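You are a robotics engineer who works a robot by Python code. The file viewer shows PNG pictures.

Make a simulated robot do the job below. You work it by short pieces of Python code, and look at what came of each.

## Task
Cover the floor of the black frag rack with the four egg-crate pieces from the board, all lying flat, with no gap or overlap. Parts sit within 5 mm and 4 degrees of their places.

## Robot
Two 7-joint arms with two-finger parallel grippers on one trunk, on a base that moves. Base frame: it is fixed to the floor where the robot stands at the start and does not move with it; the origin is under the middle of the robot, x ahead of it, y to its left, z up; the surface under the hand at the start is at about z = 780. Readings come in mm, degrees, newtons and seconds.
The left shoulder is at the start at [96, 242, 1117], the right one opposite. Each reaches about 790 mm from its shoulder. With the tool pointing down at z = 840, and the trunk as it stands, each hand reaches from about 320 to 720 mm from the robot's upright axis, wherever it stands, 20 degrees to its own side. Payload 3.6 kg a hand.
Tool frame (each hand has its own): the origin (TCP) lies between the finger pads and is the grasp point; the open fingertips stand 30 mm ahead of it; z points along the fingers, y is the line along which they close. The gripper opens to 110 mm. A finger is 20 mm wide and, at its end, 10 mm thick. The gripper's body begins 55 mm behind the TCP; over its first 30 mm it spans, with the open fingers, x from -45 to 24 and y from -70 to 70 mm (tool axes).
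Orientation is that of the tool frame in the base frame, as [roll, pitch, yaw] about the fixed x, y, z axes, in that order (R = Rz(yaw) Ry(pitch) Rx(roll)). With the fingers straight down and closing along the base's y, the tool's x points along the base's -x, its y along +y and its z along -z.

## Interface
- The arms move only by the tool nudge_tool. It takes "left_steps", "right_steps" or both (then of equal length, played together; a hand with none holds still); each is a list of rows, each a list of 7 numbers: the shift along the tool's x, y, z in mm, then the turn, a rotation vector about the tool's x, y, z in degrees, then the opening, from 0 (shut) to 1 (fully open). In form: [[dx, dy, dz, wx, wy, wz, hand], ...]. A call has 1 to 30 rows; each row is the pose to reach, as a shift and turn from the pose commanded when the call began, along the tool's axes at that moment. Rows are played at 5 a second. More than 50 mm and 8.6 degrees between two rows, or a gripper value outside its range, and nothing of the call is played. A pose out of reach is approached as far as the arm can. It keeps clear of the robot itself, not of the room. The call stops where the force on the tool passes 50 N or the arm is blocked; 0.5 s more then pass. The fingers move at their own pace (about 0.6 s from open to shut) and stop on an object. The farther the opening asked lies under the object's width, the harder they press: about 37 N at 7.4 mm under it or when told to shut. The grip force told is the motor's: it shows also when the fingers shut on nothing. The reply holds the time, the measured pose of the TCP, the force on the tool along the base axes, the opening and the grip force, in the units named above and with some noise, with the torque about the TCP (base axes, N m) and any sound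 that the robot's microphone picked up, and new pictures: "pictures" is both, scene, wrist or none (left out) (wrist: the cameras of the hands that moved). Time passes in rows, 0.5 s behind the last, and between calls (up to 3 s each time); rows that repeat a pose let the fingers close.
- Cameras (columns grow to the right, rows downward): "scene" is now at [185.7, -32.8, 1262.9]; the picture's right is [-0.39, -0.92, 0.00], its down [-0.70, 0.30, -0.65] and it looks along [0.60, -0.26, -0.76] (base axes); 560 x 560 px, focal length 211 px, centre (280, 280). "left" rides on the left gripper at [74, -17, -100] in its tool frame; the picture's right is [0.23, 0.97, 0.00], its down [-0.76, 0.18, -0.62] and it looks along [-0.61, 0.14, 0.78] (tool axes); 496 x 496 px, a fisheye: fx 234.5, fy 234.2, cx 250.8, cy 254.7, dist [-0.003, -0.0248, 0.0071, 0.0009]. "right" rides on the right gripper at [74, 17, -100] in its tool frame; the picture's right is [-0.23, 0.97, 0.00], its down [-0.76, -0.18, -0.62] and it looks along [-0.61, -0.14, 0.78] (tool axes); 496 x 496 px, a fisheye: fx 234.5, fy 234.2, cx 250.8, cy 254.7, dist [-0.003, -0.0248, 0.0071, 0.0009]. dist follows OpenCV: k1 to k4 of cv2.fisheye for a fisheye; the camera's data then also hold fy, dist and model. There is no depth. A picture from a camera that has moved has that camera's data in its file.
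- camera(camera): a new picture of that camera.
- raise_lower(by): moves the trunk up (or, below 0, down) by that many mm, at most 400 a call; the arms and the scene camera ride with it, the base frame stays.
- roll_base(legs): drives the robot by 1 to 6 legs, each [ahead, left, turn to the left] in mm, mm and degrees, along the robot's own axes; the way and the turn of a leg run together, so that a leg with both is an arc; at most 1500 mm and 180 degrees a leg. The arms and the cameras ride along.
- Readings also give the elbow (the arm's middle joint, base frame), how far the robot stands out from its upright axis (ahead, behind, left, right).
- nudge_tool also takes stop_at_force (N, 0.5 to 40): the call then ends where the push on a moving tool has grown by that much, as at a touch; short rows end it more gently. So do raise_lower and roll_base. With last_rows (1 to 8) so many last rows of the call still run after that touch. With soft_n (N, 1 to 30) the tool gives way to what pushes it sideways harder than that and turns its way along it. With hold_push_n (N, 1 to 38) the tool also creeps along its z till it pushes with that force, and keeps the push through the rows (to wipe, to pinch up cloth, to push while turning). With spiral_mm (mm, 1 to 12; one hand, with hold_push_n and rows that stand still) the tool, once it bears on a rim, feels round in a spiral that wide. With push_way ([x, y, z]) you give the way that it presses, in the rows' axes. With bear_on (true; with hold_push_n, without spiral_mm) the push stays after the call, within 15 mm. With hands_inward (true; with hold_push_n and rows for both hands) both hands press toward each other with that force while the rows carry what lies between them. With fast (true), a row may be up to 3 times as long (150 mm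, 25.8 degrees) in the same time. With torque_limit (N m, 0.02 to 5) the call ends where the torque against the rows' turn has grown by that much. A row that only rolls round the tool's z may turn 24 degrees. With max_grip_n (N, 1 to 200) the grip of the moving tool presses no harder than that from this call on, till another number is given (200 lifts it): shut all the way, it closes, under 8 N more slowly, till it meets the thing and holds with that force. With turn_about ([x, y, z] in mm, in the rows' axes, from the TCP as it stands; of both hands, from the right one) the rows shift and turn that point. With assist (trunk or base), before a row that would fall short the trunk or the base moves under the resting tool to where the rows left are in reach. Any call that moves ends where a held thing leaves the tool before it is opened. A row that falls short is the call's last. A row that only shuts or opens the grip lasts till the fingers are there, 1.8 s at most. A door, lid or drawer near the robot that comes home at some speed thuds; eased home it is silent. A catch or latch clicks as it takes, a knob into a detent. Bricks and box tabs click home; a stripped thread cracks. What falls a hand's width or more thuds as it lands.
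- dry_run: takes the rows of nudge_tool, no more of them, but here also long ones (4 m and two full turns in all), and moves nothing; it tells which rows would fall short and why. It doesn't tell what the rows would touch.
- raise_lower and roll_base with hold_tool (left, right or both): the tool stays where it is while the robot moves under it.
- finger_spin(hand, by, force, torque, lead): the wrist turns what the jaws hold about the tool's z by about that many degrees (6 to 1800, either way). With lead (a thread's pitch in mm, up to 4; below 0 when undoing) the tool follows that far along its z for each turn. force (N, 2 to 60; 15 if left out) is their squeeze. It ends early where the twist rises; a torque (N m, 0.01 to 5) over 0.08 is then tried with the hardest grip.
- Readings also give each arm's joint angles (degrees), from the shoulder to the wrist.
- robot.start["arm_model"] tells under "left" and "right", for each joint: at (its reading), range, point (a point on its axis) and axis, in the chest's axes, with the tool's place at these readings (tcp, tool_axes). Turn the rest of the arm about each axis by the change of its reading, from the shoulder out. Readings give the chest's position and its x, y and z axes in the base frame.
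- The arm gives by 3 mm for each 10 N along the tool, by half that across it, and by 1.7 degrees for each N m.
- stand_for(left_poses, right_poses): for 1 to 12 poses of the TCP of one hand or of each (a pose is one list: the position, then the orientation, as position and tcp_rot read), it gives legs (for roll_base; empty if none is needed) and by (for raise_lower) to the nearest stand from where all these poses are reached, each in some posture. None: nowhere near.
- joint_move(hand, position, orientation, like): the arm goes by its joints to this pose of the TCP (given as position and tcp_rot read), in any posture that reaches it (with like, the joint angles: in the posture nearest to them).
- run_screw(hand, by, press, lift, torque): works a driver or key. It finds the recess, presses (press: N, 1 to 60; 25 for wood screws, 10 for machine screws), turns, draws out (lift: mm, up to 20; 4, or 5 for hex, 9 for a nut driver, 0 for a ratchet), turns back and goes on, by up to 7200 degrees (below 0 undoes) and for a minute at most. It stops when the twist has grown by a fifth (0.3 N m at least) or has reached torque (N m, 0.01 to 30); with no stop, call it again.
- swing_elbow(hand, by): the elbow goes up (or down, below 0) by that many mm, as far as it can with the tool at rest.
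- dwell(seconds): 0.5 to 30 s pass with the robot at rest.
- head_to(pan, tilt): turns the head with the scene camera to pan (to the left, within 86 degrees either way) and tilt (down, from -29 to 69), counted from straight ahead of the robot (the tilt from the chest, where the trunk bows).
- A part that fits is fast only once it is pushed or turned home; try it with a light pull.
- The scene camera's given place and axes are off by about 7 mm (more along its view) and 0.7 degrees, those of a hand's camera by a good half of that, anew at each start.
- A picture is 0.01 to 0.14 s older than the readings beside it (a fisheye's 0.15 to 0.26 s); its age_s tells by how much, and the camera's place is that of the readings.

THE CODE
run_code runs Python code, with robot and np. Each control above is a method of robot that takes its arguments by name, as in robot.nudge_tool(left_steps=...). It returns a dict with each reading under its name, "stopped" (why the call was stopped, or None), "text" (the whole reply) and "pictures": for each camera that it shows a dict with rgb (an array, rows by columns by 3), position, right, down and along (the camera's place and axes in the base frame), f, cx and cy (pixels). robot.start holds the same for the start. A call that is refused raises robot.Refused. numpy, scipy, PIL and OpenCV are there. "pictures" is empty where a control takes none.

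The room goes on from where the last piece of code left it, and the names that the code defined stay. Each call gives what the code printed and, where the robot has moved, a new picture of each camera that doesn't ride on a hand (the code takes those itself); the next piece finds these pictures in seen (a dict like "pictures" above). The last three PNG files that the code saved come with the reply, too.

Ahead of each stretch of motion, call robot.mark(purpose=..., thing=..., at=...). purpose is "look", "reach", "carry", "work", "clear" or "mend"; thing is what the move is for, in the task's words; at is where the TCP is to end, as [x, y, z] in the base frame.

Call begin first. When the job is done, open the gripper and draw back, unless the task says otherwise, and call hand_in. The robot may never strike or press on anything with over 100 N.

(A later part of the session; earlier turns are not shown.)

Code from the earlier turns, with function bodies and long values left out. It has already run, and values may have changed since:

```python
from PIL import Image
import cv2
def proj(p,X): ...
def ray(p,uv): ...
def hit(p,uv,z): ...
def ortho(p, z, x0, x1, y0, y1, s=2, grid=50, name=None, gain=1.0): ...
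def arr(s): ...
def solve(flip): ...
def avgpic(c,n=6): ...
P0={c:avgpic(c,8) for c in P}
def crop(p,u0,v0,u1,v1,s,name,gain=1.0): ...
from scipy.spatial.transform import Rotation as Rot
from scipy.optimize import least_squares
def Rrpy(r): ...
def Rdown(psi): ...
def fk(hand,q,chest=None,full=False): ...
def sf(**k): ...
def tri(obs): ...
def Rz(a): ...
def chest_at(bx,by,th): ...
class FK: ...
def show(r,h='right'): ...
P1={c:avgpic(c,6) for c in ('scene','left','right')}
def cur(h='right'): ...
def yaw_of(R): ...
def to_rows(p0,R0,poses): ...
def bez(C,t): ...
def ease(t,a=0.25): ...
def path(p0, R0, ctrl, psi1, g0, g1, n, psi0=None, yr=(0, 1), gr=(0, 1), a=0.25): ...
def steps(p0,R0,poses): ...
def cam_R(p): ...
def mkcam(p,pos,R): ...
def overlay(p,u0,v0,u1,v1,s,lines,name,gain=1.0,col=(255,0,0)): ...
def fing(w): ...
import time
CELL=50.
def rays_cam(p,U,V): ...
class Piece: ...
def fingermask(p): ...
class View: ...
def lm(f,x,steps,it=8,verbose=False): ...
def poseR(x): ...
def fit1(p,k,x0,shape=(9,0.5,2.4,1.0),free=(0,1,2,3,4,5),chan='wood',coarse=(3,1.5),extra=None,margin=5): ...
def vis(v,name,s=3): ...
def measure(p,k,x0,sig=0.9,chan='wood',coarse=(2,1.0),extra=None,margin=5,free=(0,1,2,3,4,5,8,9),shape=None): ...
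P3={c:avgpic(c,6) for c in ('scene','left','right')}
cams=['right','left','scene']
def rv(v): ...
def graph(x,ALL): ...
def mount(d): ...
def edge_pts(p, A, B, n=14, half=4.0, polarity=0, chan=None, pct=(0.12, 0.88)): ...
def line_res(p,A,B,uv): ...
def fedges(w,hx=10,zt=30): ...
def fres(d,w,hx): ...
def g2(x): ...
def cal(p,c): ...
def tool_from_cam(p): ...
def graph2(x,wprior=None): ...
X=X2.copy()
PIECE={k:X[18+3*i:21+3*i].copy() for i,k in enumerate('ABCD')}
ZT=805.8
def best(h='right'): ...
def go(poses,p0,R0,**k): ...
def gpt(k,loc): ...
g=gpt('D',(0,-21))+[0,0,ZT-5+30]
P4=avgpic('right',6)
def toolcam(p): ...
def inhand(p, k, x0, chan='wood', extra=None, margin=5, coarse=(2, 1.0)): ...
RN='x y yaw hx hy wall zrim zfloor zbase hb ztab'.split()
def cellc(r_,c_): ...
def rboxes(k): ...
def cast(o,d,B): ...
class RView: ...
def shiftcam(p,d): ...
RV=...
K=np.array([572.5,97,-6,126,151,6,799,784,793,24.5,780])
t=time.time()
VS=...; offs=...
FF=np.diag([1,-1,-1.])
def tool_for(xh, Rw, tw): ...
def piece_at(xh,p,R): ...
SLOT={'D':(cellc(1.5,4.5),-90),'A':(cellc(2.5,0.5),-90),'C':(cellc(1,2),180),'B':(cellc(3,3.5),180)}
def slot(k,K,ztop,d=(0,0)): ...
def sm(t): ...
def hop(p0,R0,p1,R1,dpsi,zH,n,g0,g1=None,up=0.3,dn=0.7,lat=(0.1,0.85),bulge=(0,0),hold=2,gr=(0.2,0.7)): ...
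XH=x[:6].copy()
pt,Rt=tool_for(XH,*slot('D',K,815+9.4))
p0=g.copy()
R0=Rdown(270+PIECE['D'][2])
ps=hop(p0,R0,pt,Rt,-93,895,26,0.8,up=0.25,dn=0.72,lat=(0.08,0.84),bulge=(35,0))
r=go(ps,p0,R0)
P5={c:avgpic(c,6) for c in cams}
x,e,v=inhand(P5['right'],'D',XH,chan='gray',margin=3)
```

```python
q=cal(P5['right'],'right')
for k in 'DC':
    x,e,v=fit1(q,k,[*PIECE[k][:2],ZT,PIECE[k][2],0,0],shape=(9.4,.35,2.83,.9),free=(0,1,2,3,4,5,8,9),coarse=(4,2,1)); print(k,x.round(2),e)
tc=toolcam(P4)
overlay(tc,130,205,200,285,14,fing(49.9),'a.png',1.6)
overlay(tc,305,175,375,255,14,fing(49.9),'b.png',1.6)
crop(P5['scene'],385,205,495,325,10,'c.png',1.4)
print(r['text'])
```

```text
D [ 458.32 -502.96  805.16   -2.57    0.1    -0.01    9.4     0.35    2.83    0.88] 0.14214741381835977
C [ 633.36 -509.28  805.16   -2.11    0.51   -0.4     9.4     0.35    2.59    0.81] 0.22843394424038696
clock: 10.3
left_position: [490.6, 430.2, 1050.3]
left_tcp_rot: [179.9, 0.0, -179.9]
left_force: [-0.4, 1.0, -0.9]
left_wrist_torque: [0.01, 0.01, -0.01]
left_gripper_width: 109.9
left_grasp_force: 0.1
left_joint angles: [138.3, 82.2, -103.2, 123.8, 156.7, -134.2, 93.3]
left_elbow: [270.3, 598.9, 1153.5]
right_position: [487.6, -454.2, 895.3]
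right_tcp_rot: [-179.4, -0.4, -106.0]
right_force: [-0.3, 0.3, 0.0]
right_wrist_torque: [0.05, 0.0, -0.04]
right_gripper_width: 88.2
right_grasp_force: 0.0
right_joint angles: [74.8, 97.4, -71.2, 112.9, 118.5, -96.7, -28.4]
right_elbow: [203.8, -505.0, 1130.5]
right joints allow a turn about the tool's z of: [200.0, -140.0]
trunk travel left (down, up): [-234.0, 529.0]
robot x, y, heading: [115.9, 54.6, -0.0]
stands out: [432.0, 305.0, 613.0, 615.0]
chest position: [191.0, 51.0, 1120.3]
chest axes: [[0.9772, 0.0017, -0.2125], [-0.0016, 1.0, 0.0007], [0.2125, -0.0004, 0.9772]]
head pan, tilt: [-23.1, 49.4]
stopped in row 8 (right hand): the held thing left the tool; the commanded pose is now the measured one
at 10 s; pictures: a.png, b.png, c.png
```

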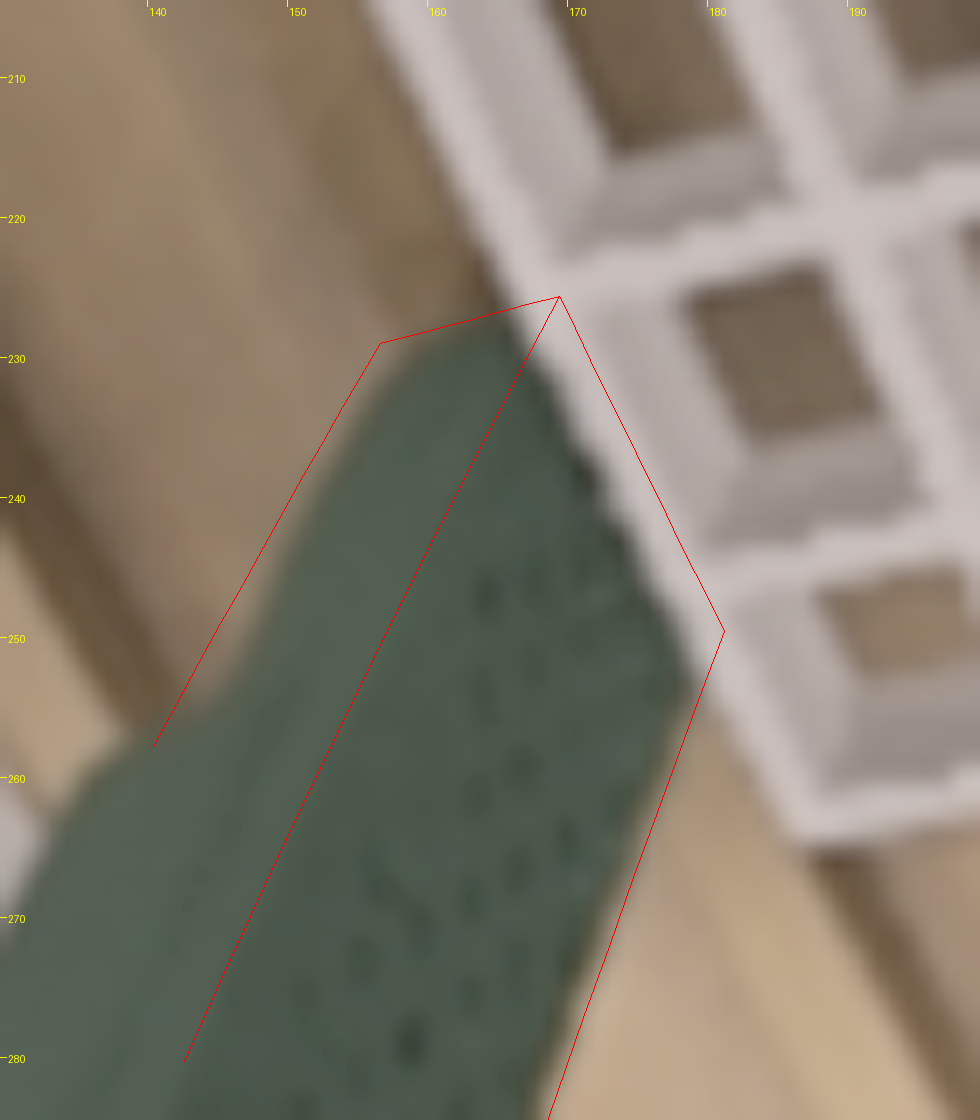

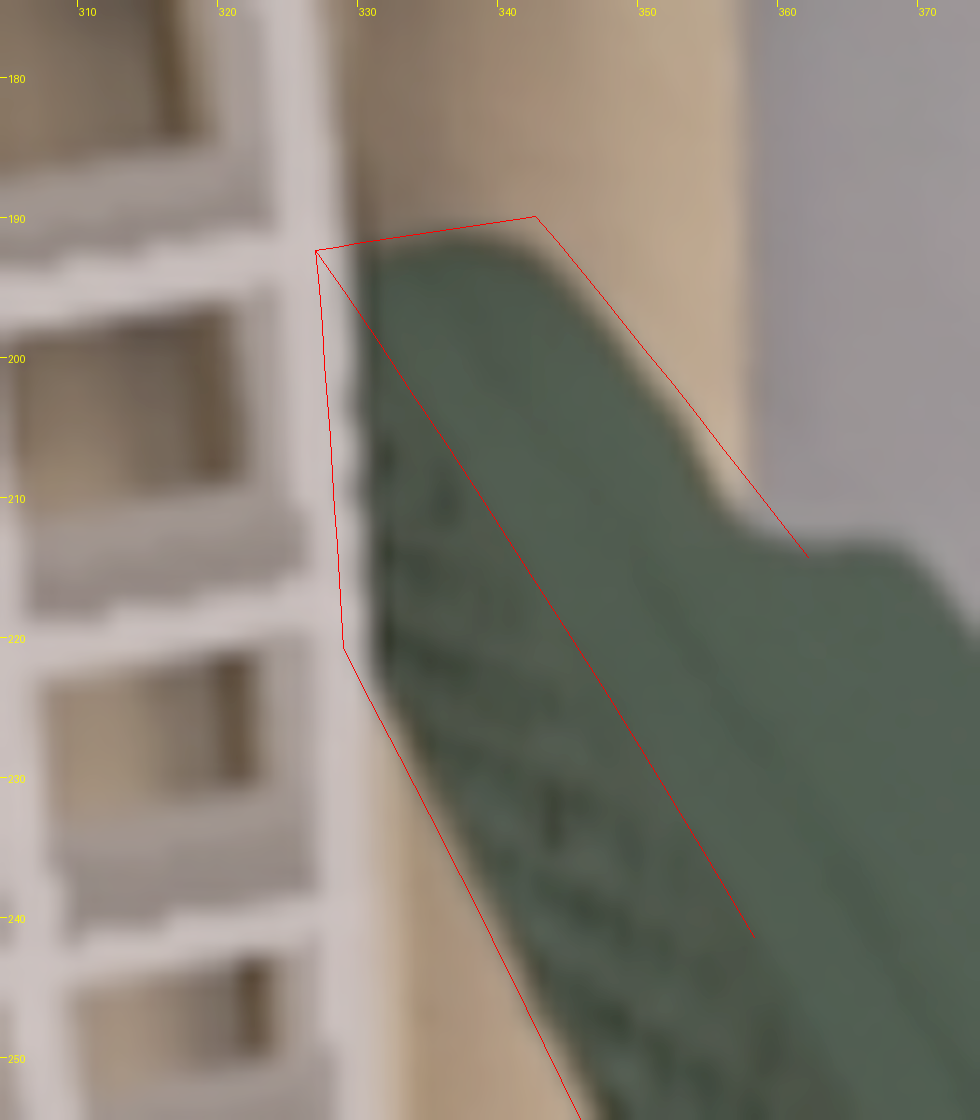

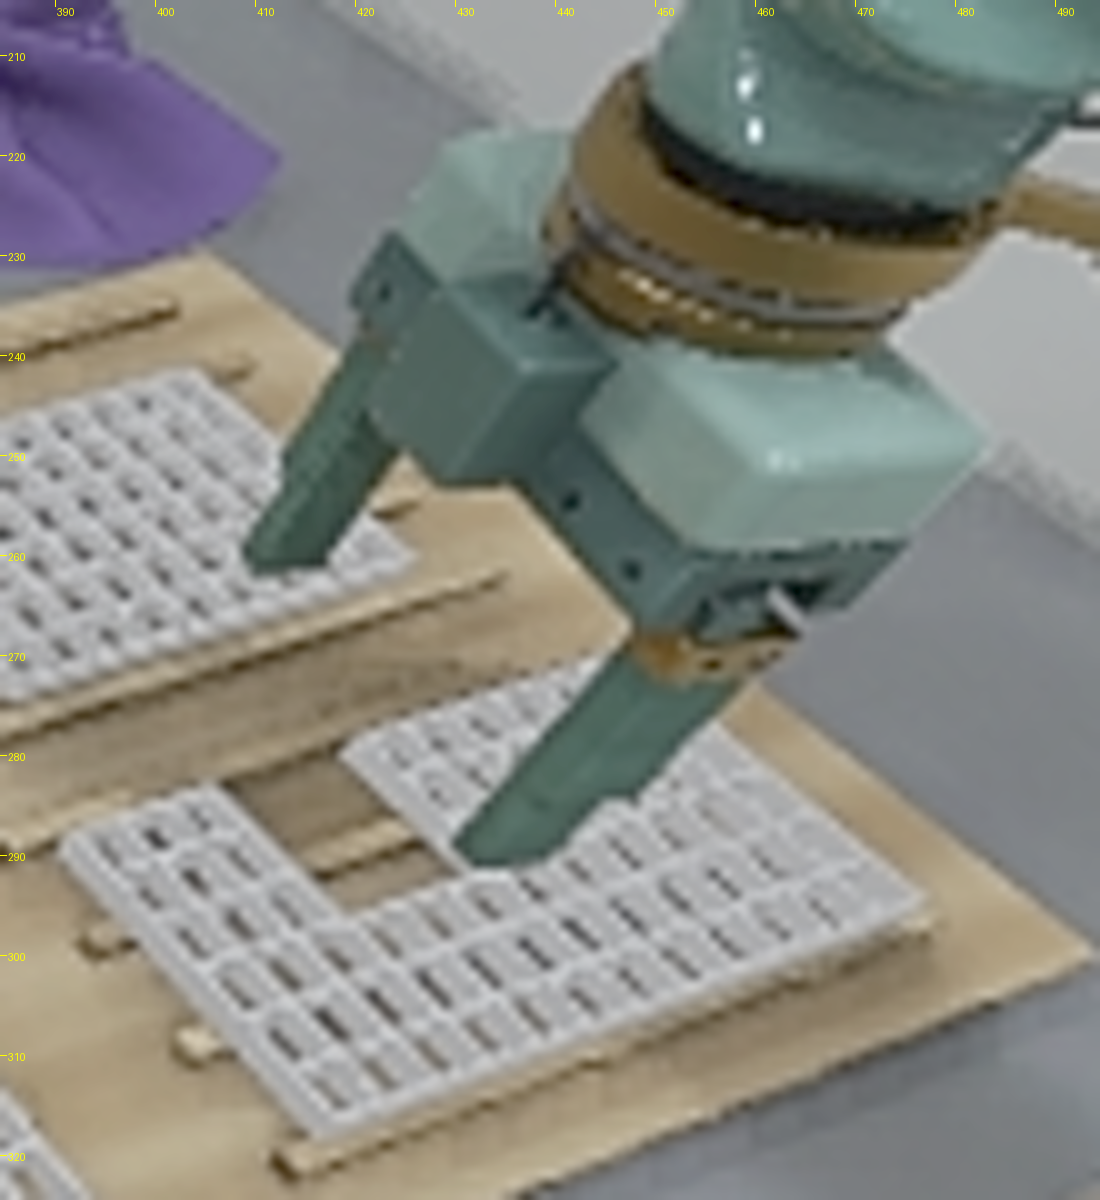

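```python
def fmeas(p,w):
    tc=toolcam(p); out=[]
    lin=(p['rgb'].astype(float)/255)
    for gam in (1.0,2.2):
        E=[edge_pts(tc,a,b,half=3,chan=(lin**gam).mean(-1)) for a,b in fedges(w,9.7)]
        def f(y):
            L=[]
            for s,ww in ((1,y[0]),(-1,y[1])): L+=[([y[2],s*ww,30],[y[3],s*ww,30]),([y[3],s*ww,30],[y[3],s*ww,0]),([y[2],s*(ww+.5),30],[y[2],s*(ww+7),30])]
            return [np.median(line_res(tc,a,b,uv)) for (a,b),uv in zip(L,E)]
        S=least_squares(f,[w,w,9.7,-9.7],diff_step=1e-3); out.append((S.x.round(2),np.round(S.fun,2)))
    return out
for nm,p,w in (('110.2',P0['right'],55.8),('110.2',P1['right'],55.8),('110.2',P3['right'],55.8),('98.3',P4,49.9),('88.2',P5['right'],44.8)): print(nm,*fmeas(p,w))
tc=toolcam(P5['right'])
overlay(tc,135,205,205,285,14,fing(44.9),'a.png',1.8)
overlay(tc,300,175,370,255,14,fing(44.9),'b.png',1.8)
crop(P1['scene'],270,185,320,270,12,'c.png',1.8)
```

```text
110.2 (array([55.69, 55.76,  9.67, -9.51]), array([ 0.23, -0.23, -0.05,  0.15, -0.16, -0.05])) (array([55.4 , 55.46,  9.95, -9.49]), array([ 0.27, -0.27, -0.03,  0.17, -0.19, -0.03]))
110.2 (array([55.87, 55.83,  9.58, -9.57]), array([ 0.1 , -0.1 , -0.08,  0.06, -0.07, -0.09])) (array([55.64, 55.37,  9.77, -9.49]), array([ 0.05, -0.05, -0.04,  0.03, -0.03, -0.05]))
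110.2 (array([55.81, 55.78,  9.68, -9.61]), array([ 0.12, -0.12,  0.02,  0.07, -0.08,  0.02])) (array([55.63, 55.5 ,  9.91, -9.67]), array([ 0.14, -0.14,  0.06,  0.08, -0.09,  0.07]))
98.3 (array([ 51.05,  51.94,   9.87, -12.  ]), array([-0.02,  0.02,  0.06, -0.01,  0.01,  0.06])) (array([ 50.79,  51.63,   9.98, -12.02]), array([ 0.02, -0.02,  0.02,  0.01, -0.01,  0.02]))
88.2 (array([44.8 , 44.76,  9.46, -9.7 ]), array([ 0.1 , -0.1 , -0.01,  0.05, -0.05, -0.02])) (array([44.57, 44.54,  9.63, -9.73]), array([ 0.09, -0.09,  0.04,  0.04, -0.05,  0.05]))
at 10 s; pictures: a.png, b.png, c.png
```

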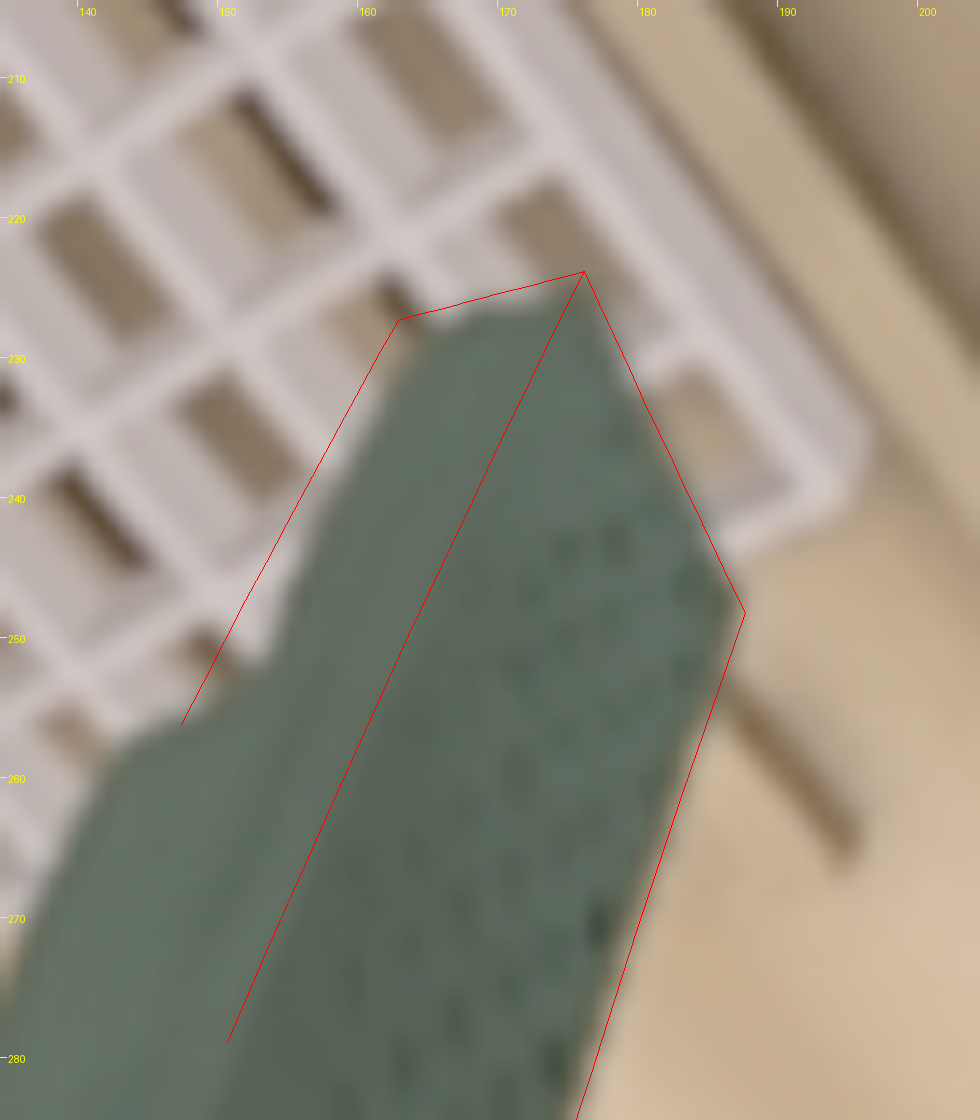

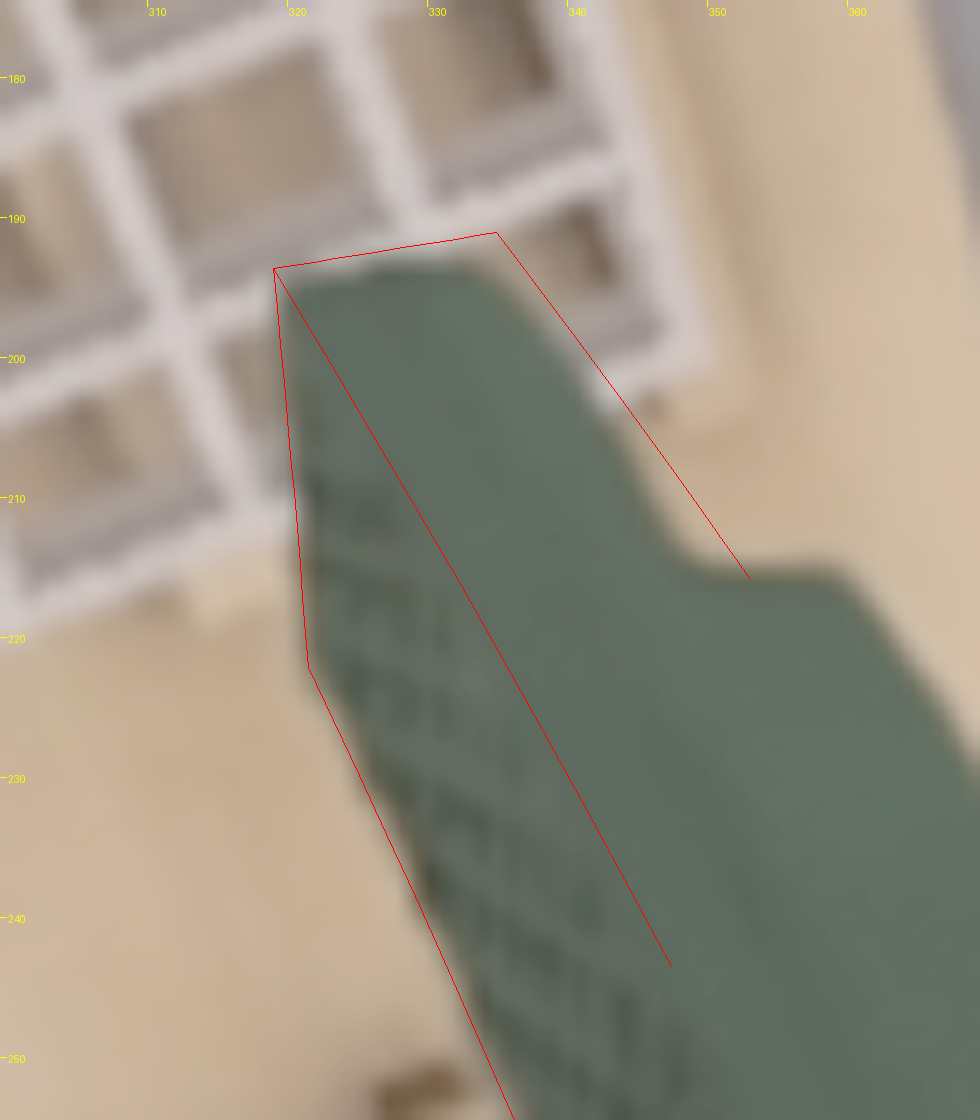

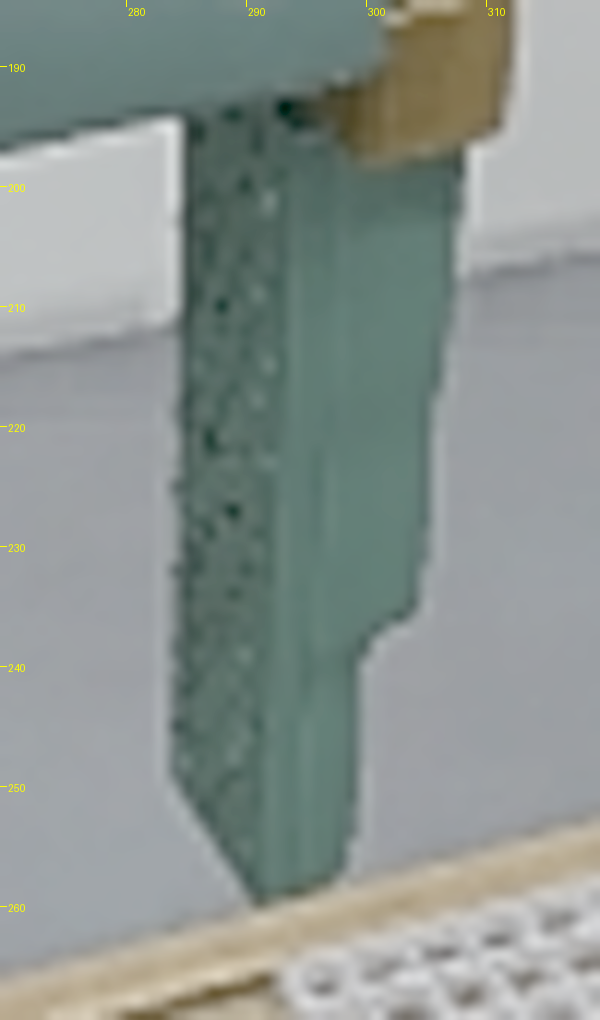

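```python
PIECE['D']=np.array([458.2,-502.9,-2.58])
g=gpt('D',(0,-18))+[0,0,832]
robot.mark(purpose='mend',thing='notched egg-crate piece that slipped from the grip',at=[g[0],g[1],827])
p0,R0=cur(); p0=(p0+tool_from_cam(P5['right'])[0])/2
ps=path(p0,R0,[[465,-505,895],g+[0,0,55],g+[0,0,25],g],270+PIECE['D'][2],0.8,1,9,psi0=254,yr=(0,0.65),gr=(0,0.35))
r=go(ps,p0,R0); CMD=ps[-1]
ps=[(g-[0,0,i*1.0],CMD[1],1) for i in range(1,12)]
r=go(ps,CMD[0],CMD[1],stop_at_force=2.5)
P6=avgpic('right',6); print(tool_from_cam(P6)[0])
x,e,v=inhand(P6,'D',[-18,0,-21,90,0,0]); print(x.round(2),e)
Image.fromarray(P6['rgb']).resize((992,992),Image.LANCZOS).save('a.png')
```

```text
max step [20.8  2.7]
stopped: None | t 12.6 | pos [457.6, -520.5, 830.0] rot [179.7, 0.1, -92.1] F [0.5, -0.3, 0.7] T [0.02, 0.04, 0.01] w 108.7 g 0.2 q [71.1, 100.0, -81.7, 101.8, 113.3, -79.5, -63.1] elb [192.1, -501.9, 1133.9]
  > right joints allow a turn about the tool's z of: [230.0, -110.0]
max step [1. 0.]
stopped: stopped in row 6 (right hand): the force on the tool changed by as much as was asked; the commanded pose now lies on the row's line, as far along as the tool got | t 14.3 | pos [457.3, -518.9, 826.5] rot [179.7, 0.1, -92.2] F [-1.3, -0.5, 2.3] T [-0.02, -0.06, -0.01] w 108.8 g 0.1 q [70.8, 99.8, -82.1, 101.8, 112.8, -78.6, -63.2] elb [193.4, -502.8, 1131.2]
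  > right joints allow a turn about the tool's z of: [230.0, -110.0]
  > stopped in row 6 (right hand): the force on the tool changed by as much as was asked; the commanded pose now lies on the row's line, as far along as the tool got
[ 458.71260889 -519.74113438  828.49006879]
[-16.61  -0.02 -21.52  89.28  -0.21  -0.26   9.4    0.35   2.75   0.87] 0.16465854134828134
at 14 s; pictures: scene, a.png
```

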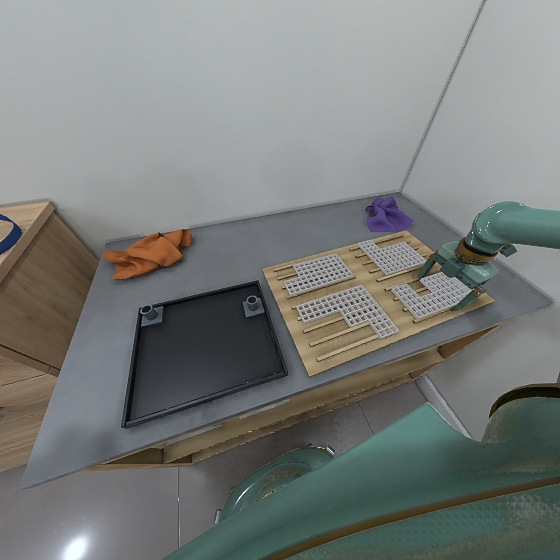

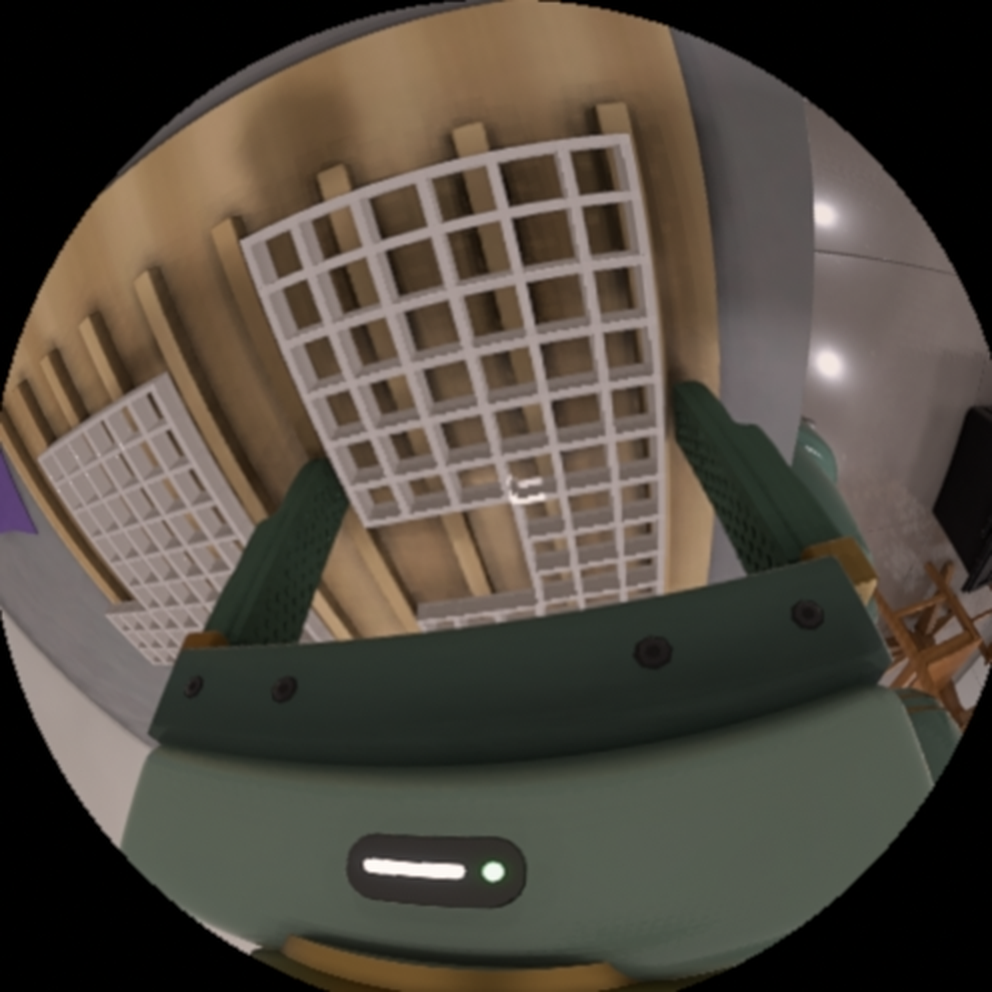

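```python
p0=np.array([458.2,-519.5,827.3]); R0=Rdown(270-2.58+0.72)
Rg=Rdown(270-2.58); g=gpt('D',(0,-9))+[0,0,828.0]
ps=[(p0+[0,2,0.9],R0,1),(g+[0,-2,0.2],Rg,1),(g,Rg,1),(g,Rg,0),(g,Rg,0)]+[(g+[0,0,h],Rg,0) for h in (1.5,4.5,8.5,12,12)]
r=go(ps,p0,R0,max_grip_n=200); CMD=ps[-1]
P7=avgpic('right',6); print(tool_from_cam(P7)[0])
x,e,v=inhand(P7,'D',[-9,0,-22,90,0,0]); print(x.round(2),e)
Image.fromarray(P7['rgb']).resize((992,992),Image.LANCZOS).save('a.png')
```

```text
max step [4.  0.7]
stopped: None | t 17.0 | pos [457.5, -513.6, 839.8] rot [179.7, 0.1, -93.1] F [0.5, 0.2, -0.9] T [0.01, -0.02, 0.0] w 98.2 g 36.8 q [70.9, 100.8, -80.1, 103.9, 113.8, -81.0, -60.2] elb [188.9, -500.4, 1137.0]
  > right joints allow a turn about the tool's z of: [230.0, -110.0]
[ 458.06726743 -512.28679022  839.7231333 ]
[-10.01  -0.08 -22.19  90.1   -0.21  -0.03   9.4    0.35   2.76   0.86] 0.14073695527262642
at 17 s; pictures: scene, a.png
```

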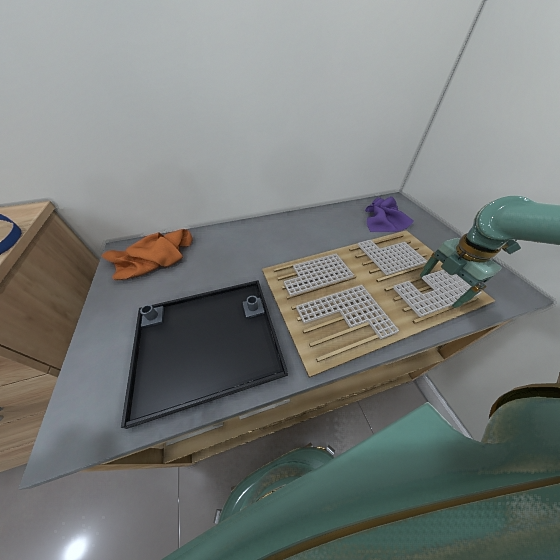

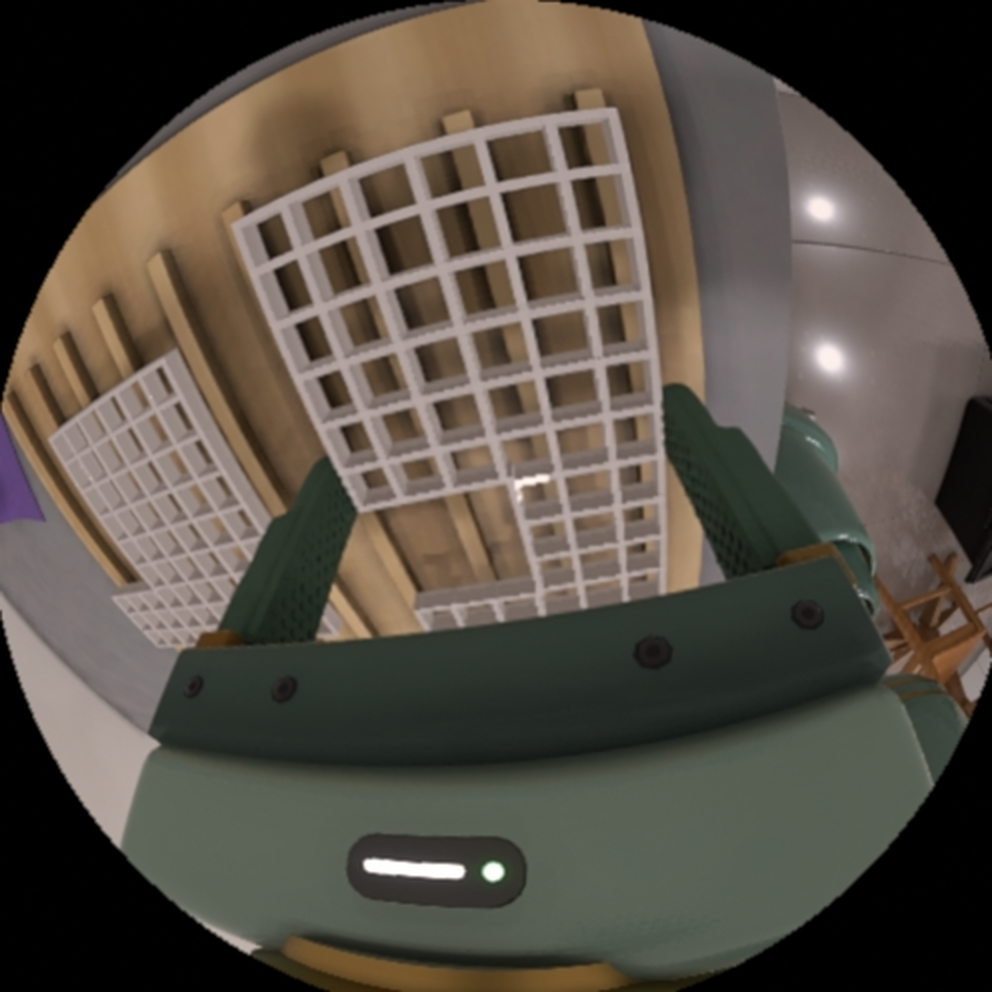

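```python
XH=x[:6].copy(); XH[4:]=0
pt,Rt=tool_for(XH,*slot('D',K,815+9.4)); print(pt,yaw_of(Rt))
p0=np.array([457.8,-512.9,839.8]); R0=Rdown(267.1)
ps=hop(p0,R0,pt,Rt,-93,890,24,0,up=0.25,dn=0.70,lat=(0.0,0.82),bulge=(30,0))
robot.mark(purpose='carry',thing='notched egg-crate piece',at=[pt[0],pt[1],826])
r=go(ps,p0,R0); CMD=ps[-1]
P8={c:avgpic(c,6) for c in cams}
Image.fromarray((255*(P8['right']['rgb']/255)**.7).astype(np.uint8)).resize((1240,1240),Image.LANCZOS).save('a.png')
print(tool_from_cam(P8['right'])[0],Rot.from_matrix(tool_from_cam(P8['right'])[1]).as_euler('xyz',degrees=True))
if r['right_gripper_width']>90:
    x,e,v=inhand(P8['right'],'D',XH,chan='gray',margin=2); print(x.round(2),e); vis(v,'b.png',2)
```

```text
[576.88450194  -6.16818322 846.5929037 ] 174.1687145932945
max step [36.8  6.3]
stopped: None | t 22.5 | pos [576.7, -6.1, 847.2] rot [-179.9, -0.1, 173.9] F [0.1, 0.3, -1.2] T [0.02, 0.0, -0.06] w 98.2 g 37.1 q [89.5, 23.4, -89.1, 103.8, 112.2, -107.7, 121.0] elb [500.5, -287.0, 1051.3]
  > right joints allow a turn about the tool's z of: [60.0, -310.0]
[578.05217663  -7.37313762 849.03483262] [-179.94269552   -0.21864183  173.87846794]
[-10.02  -0.07 -22.01  90.08  -0.25   0.01   9.4    0.35   2.71   0.76] 0.1885070279133862
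at 22 s; pictures: scene, a.png, b.png
```

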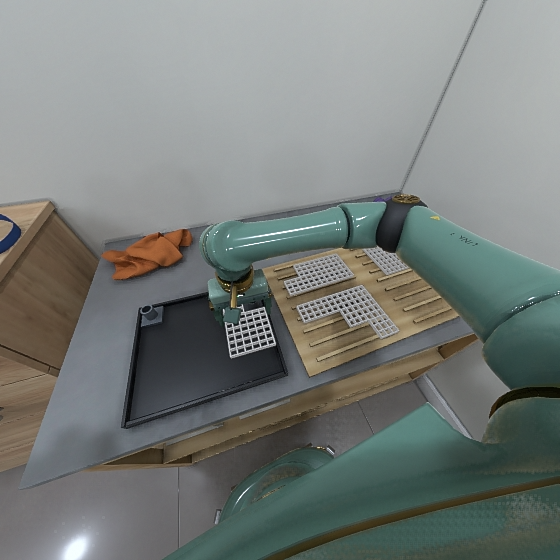

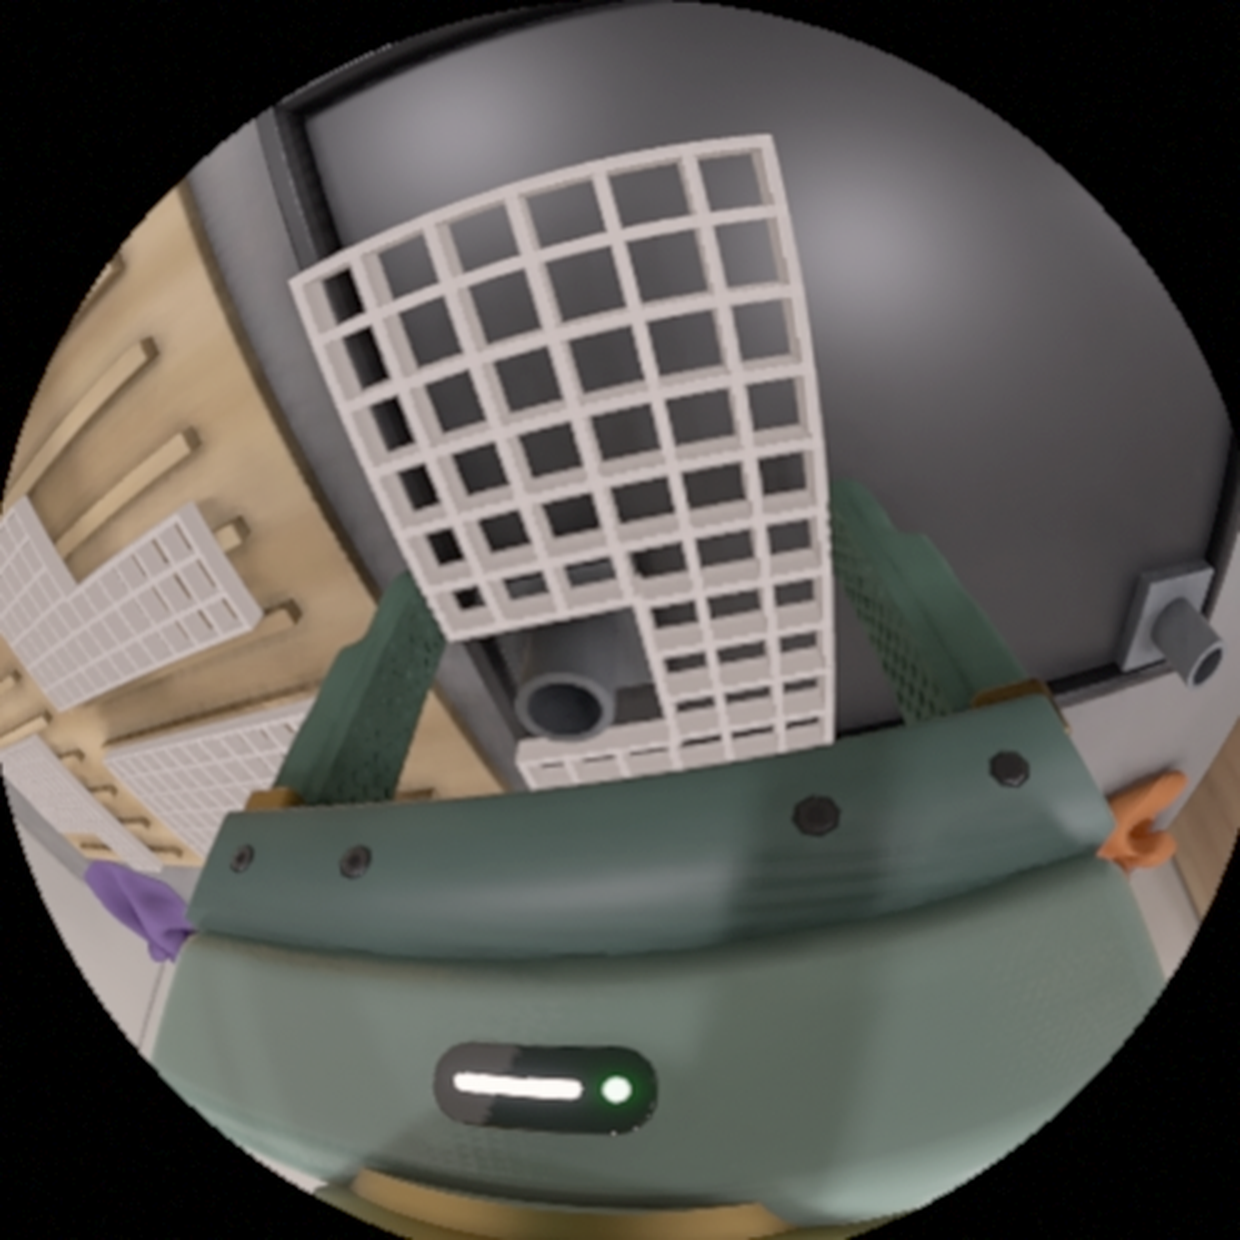

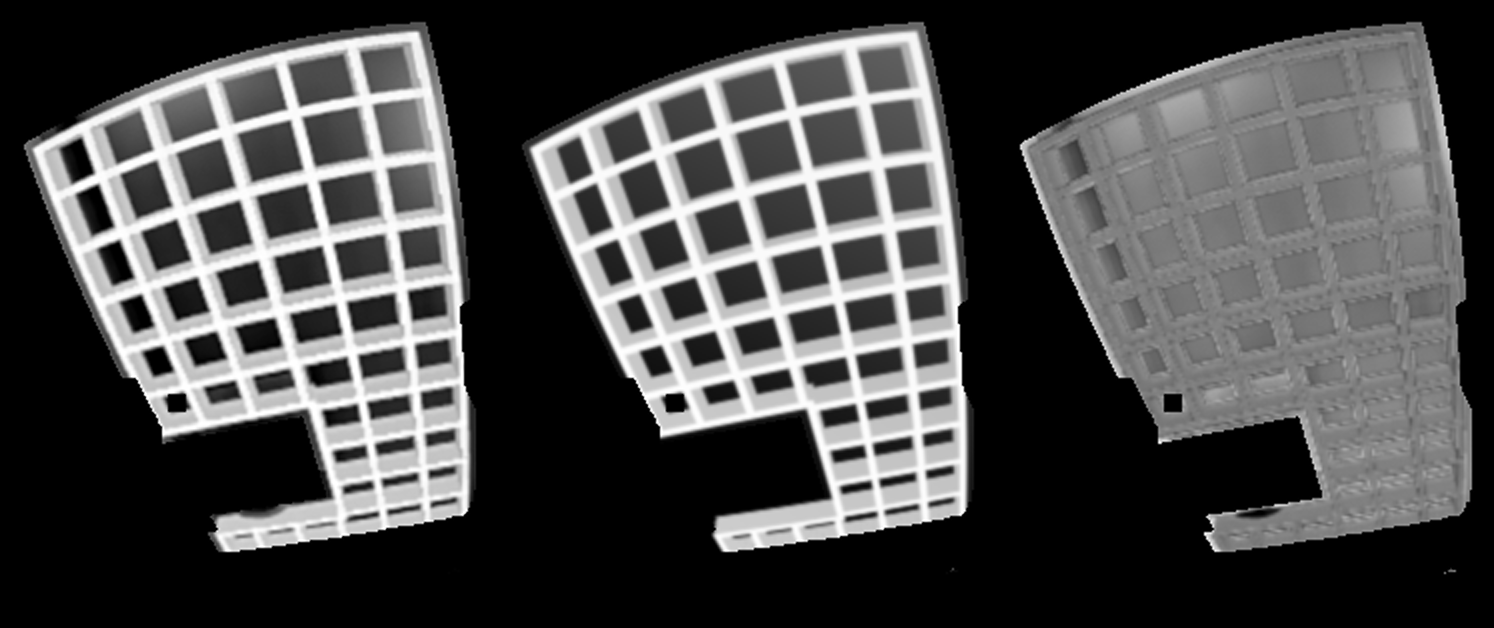

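```python
def camat(p,pt,Rt):
    t,R=mount(X[:6]); return mkcam(p,pt+Rt@t,Rt@R)
def rlines(K,which='all'):
    x,y,a,hx,hy,w,zr,zf,zb,hb,zt=K[:11]; T=lambda L:(np.array(L,float)@Rz(a).T+[x,y,0]).tolist()
    rect=lambda cx,cy,ax,ay,z:[[cx+ax,cy+ay,z],[cx+ax,cy-ay,z],[cx-ax,cy-ay,z],[cx-ax,cy+ay,z],[cx+ax,cy+ay,z]]
    L=[rect(0,0,hx,hy,zr),rect(0,0,hx+w,hy+w,zr),rect(0,0,hx,hy,zf)]
    for c in (cellc(0,0),cellc(1,5)): L+=[rect(c[0],c[1],hb,hb,zb)]
    out=[]
    for l in L:
        l=np.array(l); out.append(T(np.vstack([np.linspace(l[i],l[i+1],6) for i in range(4)])))
    return out
TP=np.array([576.9,-6.3,847.2]); TR=Rrpy([180.05,-0.15,173.9])
q8=camat(P8['right'],TP,TR)
overlay(q8,85,0,225,130,8,rlines(K),'a.png',2.2)
overlay(q8,400,190,496,310,9,rlines(K),'b.png',2.2)
overlay(q8,165,215,290,325,9,rlines(K),'c.png',2.2)
```

```text
at 22 s; pictures: a.png, b.png, c.png
```

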